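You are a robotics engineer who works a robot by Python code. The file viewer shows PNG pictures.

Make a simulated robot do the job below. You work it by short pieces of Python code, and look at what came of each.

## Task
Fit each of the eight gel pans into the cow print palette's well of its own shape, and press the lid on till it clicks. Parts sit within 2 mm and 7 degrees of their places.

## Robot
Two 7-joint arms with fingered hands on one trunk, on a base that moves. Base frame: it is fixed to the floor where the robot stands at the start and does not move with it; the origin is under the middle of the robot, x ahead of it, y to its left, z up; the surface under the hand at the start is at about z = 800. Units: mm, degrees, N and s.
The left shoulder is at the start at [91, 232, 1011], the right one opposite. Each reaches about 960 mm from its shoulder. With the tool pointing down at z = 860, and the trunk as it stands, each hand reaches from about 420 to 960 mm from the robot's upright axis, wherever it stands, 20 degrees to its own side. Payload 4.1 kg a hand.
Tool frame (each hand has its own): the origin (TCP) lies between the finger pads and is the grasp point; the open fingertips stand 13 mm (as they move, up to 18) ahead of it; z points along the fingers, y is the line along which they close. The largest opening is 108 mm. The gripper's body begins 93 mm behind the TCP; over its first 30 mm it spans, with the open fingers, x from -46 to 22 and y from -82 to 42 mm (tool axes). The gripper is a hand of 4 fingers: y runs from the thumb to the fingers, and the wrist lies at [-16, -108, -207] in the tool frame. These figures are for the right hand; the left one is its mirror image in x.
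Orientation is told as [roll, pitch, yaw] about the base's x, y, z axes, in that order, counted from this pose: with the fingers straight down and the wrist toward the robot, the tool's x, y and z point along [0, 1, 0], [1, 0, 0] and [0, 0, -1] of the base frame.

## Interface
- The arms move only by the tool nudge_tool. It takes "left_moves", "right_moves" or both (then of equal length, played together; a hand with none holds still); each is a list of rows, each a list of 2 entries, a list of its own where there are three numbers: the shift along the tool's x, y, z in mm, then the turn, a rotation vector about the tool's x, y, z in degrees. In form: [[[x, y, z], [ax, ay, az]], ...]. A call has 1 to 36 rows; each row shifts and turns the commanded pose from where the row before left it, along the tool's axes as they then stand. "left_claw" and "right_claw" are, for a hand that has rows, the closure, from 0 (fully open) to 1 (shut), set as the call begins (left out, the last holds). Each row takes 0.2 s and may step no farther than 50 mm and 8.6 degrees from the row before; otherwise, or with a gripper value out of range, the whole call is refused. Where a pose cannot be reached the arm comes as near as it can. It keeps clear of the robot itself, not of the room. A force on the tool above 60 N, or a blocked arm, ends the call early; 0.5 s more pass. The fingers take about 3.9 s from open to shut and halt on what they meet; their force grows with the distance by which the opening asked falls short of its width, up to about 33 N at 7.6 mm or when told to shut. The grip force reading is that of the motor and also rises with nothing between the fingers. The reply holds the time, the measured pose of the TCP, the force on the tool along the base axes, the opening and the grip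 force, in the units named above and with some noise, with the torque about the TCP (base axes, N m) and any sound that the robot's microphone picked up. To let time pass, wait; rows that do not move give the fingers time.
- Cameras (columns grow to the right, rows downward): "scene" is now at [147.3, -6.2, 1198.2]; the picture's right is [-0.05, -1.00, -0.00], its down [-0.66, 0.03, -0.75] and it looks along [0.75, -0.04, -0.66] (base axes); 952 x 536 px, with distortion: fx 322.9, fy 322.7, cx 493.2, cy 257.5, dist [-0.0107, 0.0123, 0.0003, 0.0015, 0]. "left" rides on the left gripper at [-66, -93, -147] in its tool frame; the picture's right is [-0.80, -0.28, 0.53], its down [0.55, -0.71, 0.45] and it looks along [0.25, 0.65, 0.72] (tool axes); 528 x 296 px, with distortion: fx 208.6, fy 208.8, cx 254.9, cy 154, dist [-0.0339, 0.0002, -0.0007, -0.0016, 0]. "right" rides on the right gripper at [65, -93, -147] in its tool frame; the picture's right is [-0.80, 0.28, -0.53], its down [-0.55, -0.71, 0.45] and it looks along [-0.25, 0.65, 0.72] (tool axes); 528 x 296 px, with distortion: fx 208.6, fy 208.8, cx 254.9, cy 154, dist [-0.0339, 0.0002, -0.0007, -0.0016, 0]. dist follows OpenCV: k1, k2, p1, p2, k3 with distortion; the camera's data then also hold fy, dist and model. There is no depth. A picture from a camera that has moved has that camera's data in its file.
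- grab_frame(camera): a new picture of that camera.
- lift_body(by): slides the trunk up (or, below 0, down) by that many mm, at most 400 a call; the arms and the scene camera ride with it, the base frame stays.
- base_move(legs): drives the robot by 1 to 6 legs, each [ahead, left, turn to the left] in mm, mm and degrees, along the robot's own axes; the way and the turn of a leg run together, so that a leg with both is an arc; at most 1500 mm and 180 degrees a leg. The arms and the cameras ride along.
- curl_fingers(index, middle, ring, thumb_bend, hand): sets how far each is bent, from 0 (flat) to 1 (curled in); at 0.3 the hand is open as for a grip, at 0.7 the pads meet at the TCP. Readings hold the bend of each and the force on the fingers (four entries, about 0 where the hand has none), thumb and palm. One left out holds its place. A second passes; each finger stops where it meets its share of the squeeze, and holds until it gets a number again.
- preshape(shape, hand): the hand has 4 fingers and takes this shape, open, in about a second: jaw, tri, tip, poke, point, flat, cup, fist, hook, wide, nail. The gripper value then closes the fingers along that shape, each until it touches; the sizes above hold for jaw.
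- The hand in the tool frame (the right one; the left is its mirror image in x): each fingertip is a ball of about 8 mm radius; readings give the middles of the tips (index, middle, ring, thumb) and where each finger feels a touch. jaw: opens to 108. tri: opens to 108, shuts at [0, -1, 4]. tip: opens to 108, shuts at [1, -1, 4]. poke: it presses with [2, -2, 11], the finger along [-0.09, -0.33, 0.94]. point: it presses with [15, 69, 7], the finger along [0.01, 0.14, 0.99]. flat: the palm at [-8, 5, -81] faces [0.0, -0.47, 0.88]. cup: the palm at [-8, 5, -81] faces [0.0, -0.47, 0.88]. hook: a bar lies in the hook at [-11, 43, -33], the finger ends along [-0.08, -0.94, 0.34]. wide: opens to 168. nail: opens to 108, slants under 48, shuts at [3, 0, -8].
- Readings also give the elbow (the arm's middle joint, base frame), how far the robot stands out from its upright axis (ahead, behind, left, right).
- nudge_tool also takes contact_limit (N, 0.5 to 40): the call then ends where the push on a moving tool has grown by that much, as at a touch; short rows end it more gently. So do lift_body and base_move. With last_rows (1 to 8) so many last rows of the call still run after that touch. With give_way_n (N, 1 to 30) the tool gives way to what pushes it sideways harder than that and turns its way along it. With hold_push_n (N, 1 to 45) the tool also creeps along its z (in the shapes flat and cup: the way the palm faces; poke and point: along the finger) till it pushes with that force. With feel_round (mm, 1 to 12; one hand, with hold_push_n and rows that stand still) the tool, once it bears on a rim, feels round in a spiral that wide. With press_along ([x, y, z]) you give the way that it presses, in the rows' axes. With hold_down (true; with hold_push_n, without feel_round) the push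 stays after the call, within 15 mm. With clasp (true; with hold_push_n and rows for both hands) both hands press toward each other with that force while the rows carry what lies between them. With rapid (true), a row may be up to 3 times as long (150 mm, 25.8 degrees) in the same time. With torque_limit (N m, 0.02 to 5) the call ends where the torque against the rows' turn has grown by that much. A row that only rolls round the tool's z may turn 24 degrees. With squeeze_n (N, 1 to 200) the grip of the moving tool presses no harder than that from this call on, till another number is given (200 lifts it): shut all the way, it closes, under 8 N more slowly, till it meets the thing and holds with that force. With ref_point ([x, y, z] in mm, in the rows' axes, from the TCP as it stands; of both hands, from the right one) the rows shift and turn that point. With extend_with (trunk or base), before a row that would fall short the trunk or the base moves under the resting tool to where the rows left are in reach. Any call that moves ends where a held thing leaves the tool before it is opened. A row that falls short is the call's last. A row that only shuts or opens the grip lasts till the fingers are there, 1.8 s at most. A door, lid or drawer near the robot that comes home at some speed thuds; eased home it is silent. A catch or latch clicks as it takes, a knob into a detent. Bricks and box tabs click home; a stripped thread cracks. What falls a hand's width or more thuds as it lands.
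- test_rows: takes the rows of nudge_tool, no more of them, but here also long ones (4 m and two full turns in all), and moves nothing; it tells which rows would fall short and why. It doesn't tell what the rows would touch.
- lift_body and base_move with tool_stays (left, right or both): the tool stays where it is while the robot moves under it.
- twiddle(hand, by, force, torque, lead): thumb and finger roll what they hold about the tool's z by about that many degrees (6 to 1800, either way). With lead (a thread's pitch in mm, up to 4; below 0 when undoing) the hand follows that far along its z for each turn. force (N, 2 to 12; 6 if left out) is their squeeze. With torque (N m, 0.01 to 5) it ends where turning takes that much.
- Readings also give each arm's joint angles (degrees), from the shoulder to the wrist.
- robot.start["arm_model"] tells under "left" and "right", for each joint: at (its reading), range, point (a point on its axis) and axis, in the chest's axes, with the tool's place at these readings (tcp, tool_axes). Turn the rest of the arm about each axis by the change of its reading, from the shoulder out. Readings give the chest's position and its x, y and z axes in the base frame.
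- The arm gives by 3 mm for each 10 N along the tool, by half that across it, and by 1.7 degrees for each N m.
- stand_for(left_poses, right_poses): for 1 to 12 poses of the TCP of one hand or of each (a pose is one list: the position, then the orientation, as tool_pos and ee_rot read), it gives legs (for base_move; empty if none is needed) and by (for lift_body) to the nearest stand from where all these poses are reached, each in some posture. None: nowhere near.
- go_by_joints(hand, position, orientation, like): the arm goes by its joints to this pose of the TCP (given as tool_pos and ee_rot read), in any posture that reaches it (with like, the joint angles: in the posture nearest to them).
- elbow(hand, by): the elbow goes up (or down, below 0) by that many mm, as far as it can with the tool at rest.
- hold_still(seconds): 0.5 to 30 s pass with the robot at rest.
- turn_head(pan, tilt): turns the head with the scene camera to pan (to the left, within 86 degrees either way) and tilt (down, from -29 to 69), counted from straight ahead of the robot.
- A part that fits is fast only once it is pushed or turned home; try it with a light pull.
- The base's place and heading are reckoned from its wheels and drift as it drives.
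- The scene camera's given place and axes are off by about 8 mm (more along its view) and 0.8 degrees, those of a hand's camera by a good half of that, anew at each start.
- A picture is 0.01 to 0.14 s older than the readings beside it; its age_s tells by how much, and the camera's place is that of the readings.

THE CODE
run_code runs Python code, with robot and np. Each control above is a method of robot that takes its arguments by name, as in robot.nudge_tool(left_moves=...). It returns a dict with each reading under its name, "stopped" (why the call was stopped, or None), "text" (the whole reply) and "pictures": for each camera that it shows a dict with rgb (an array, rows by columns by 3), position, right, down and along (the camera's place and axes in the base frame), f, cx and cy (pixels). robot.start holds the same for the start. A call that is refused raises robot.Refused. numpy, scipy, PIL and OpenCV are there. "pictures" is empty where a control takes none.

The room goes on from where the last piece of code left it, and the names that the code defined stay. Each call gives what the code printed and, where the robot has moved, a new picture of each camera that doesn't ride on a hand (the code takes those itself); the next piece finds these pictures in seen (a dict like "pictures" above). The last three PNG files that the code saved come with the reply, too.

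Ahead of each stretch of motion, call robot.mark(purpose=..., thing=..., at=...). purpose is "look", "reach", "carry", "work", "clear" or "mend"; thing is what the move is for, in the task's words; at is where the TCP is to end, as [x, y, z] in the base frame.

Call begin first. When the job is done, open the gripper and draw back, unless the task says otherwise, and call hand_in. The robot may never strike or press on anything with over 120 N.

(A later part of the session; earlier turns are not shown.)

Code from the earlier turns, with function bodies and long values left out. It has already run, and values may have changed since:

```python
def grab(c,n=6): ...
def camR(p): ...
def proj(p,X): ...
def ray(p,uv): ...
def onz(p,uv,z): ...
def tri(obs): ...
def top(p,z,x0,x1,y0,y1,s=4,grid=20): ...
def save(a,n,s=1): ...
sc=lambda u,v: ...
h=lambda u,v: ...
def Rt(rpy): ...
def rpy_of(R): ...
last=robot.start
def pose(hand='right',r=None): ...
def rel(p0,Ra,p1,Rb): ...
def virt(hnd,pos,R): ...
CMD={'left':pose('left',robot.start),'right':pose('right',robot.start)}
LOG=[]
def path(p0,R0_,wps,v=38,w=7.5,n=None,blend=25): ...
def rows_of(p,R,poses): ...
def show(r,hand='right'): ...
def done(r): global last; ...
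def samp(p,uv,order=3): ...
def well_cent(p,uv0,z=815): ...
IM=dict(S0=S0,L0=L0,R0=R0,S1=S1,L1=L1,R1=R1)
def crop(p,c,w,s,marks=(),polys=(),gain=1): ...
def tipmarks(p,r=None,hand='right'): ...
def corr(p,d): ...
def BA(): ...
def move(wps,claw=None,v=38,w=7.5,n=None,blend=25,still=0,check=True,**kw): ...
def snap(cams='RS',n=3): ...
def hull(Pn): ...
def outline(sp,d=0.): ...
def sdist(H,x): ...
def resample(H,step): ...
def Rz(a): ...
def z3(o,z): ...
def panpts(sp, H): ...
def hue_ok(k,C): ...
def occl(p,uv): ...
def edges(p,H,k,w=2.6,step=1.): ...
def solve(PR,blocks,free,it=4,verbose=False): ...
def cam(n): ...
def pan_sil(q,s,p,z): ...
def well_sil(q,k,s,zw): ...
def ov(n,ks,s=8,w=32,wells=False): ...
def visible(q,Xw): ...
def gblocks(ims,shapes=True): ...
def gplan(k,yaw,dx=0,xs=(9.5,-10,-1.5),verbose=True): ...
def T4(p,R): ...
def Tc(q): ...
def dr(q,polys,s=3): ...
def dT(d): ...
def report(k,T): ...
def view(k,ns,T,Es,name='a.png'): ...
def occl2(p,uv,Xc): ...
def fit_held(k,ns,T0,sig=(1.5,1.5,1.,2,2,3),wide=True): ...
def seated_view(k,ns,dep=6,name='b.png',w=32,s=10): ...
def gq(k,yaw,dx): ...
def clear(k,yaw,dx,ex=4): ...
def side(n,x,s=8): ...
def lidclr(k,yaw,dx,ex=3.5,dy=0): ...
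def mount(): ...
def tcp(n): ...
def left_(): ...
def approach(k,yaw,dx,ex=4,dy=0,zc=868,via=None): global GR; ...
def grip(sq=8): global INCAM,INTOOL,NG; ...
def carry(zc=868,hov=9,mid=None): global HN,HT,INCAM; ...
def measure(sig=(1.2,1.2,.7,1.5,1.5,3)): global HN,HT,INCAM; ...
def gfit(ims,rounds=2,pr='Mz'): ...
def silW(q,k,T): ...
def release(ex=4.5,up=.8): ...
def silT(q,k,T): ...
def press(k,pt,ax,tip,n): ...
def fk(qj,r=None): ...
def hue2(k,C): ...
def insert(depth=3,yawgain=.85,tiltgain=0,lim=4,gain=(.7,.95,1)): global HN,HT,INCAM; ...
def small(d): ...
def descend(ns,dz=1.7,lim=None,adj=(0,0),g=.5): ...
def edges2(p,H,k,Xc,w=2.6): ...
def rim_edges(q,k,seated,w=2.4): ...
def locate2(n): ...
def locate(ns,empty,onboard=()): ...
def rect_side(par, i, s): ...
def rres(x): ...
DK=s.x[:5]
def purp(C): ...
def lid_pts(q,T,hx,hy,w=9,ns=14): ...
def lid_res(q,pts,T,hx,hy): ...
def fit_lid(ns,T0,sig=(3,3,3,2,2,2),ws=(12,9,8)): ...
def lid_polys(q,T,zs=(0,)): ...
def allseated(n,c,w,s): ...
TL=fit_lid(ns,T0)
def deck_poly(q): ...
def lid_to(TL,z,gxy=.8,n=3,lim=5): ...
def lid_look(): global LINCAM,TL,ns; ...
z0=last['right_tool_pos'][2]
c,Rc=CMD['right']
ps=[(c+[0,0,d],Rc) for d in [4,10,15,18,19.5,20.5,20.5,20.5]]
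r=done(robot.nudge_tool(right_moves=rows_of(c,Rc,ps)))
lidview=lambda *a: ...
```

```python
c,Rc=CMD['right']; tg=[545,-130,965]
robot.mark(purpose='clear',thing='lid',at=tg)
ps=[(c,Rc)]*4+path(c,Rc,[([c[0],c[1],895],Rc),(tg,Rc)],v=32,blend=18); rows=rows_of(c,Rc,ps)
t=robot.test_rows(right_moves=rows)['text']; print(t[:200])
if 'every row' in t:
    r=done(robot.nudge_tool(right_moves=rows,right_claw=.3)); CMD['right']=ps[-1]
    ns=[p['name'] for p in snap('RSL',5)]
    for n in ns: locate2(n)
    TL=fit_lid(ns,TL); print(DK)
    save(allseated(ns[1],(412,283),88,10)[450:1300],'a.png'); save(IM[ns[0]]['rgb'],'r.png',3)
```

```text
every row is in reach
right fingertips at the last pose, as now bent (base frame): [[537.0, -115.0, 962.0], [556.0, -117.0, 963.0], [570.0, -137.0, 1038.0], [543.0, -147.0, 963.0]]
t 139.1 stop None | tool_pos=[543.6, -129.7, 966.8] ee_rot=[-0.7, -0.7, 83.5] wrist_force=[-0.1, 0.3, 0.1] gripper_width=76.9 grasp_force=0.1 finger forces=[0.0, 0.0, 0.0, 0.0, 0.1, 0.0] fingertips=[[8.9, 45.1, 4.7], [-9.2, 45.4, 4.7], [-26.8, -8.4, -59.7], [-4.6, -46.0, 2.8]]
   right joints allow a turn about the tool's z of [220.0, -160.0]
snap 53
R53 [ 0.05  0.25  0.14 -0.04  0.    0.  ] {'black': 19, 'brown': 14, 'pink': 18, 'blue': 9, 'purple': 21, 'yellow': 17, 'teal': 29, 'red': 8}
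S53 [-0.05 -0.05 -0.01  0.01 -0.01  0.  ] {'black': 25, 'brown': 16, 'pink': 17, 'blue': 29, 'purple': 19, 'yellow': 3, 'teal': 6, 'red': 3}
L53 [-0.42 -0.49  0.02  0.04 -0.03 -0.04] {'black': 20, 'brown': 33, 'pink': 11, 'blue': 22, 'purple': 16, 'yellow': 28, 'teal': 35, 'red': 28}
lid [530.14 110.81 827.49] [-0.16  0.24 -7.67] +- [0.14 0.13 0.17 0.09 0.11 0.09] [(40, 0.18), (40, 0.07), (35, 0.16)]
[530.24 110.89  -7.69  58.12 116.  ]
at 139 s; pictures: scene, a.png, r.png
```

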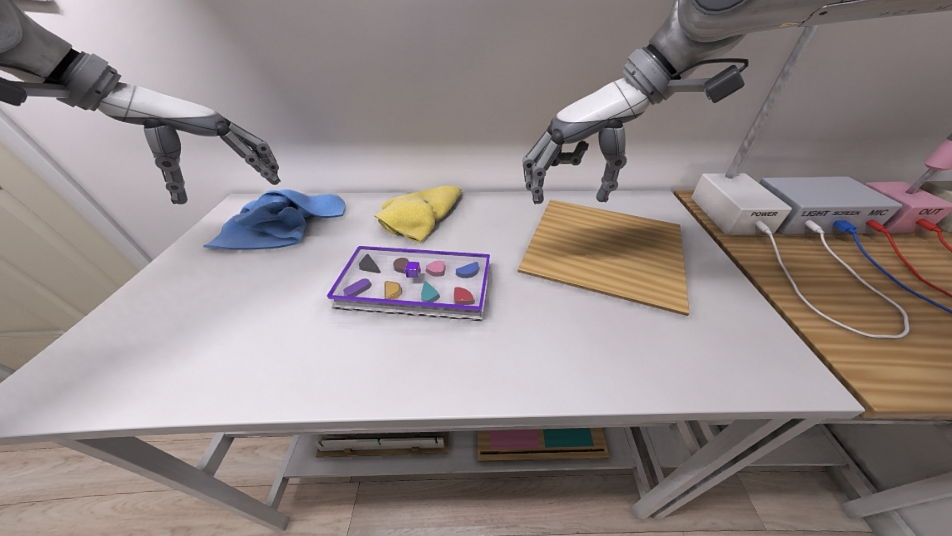

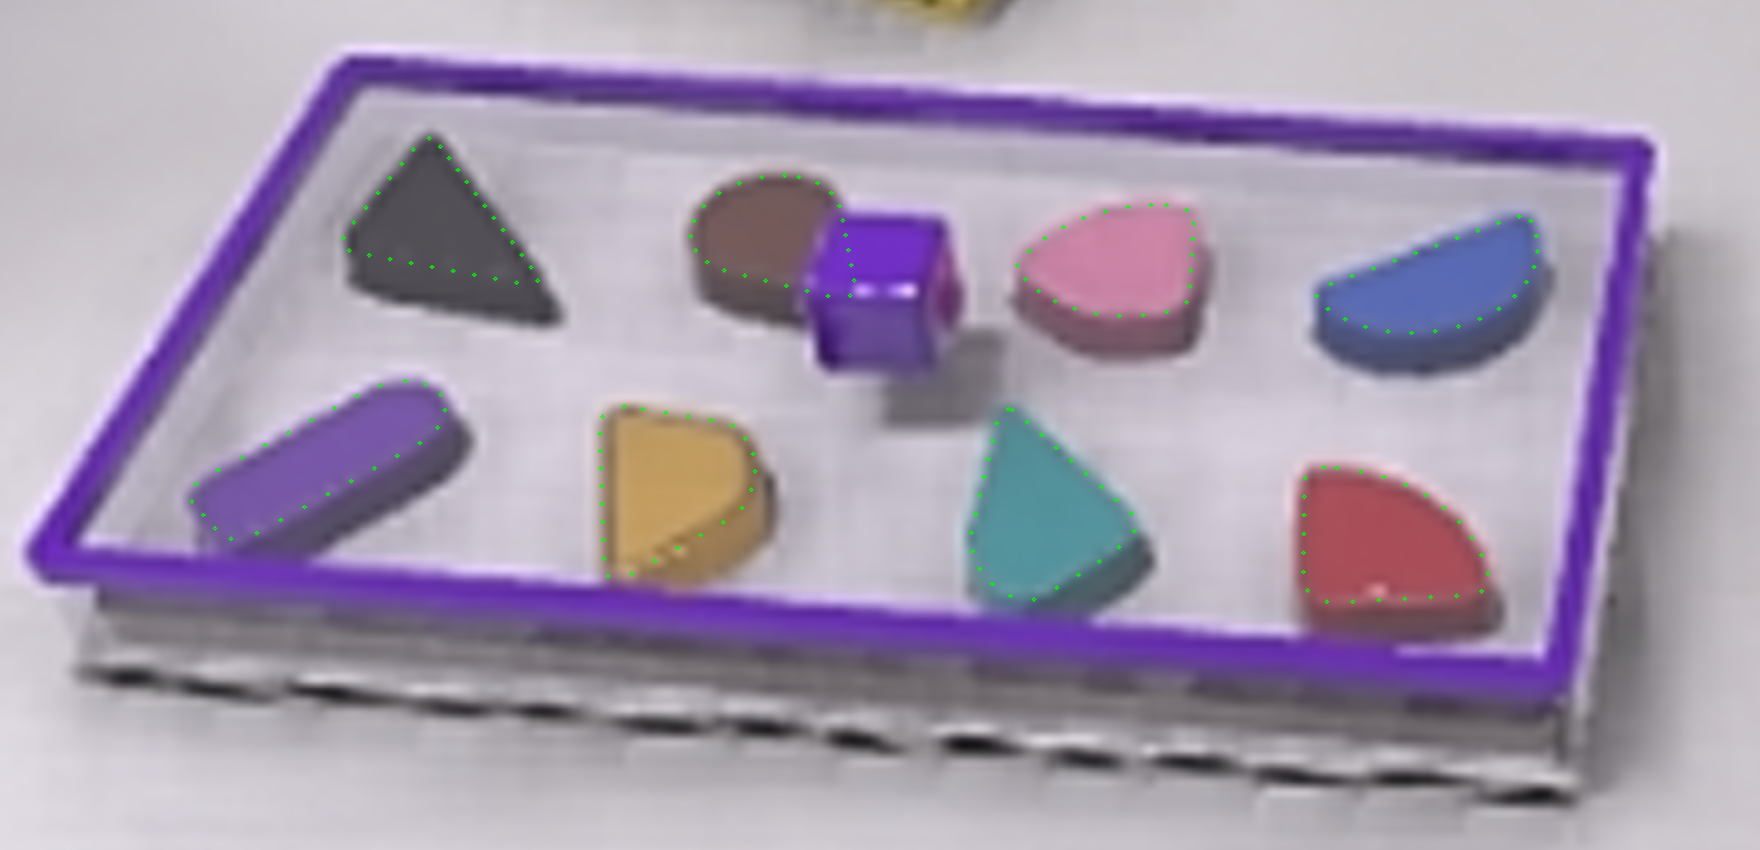

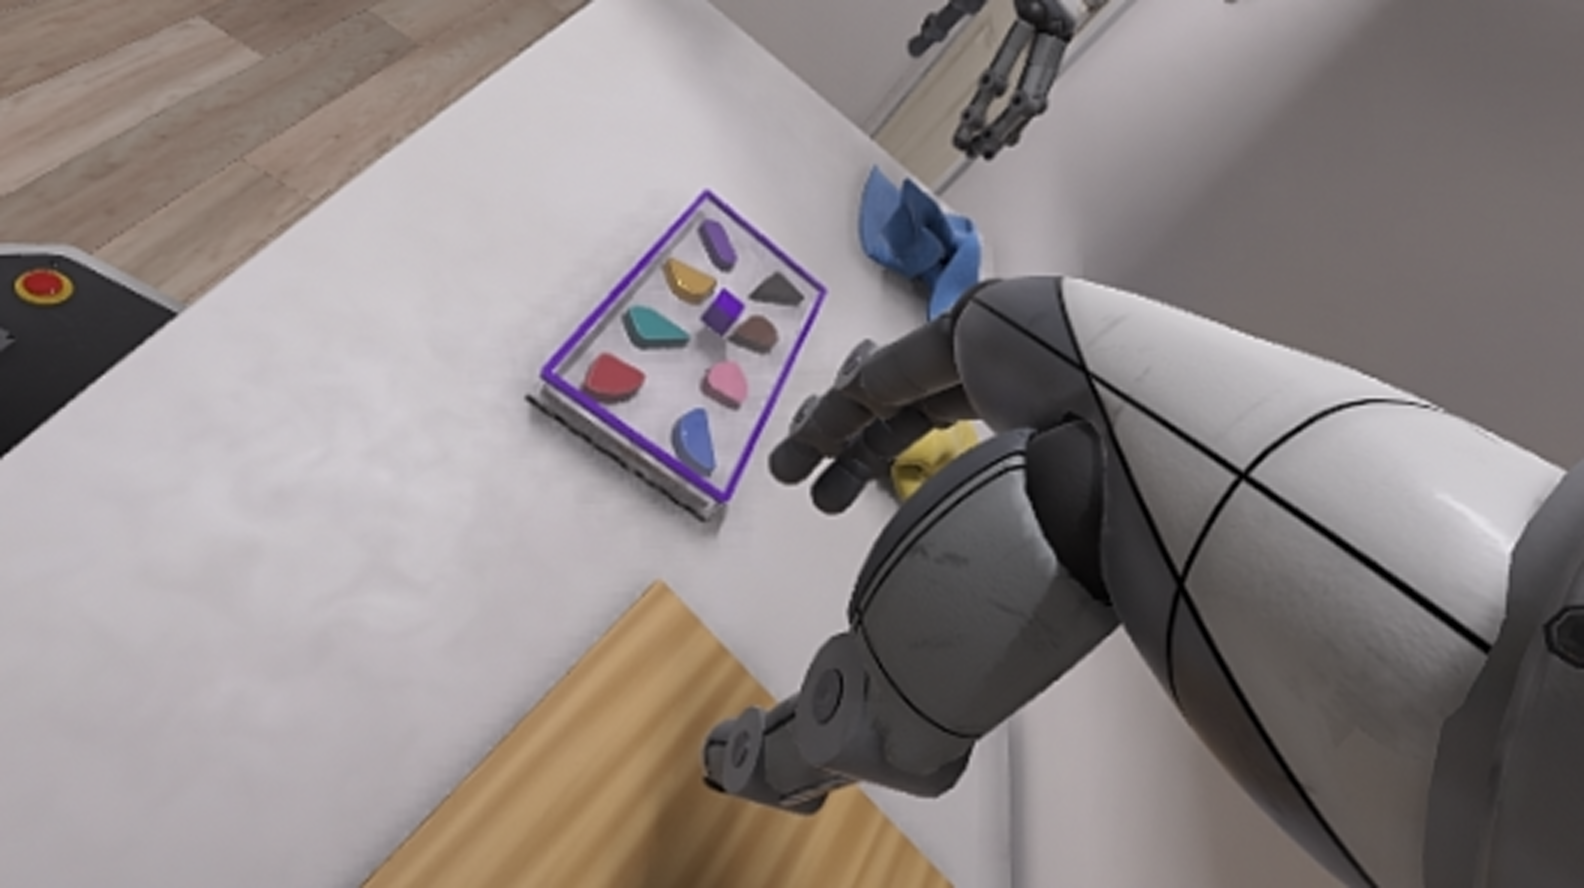

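Request:
hand_in()

```text
Handed in.
```

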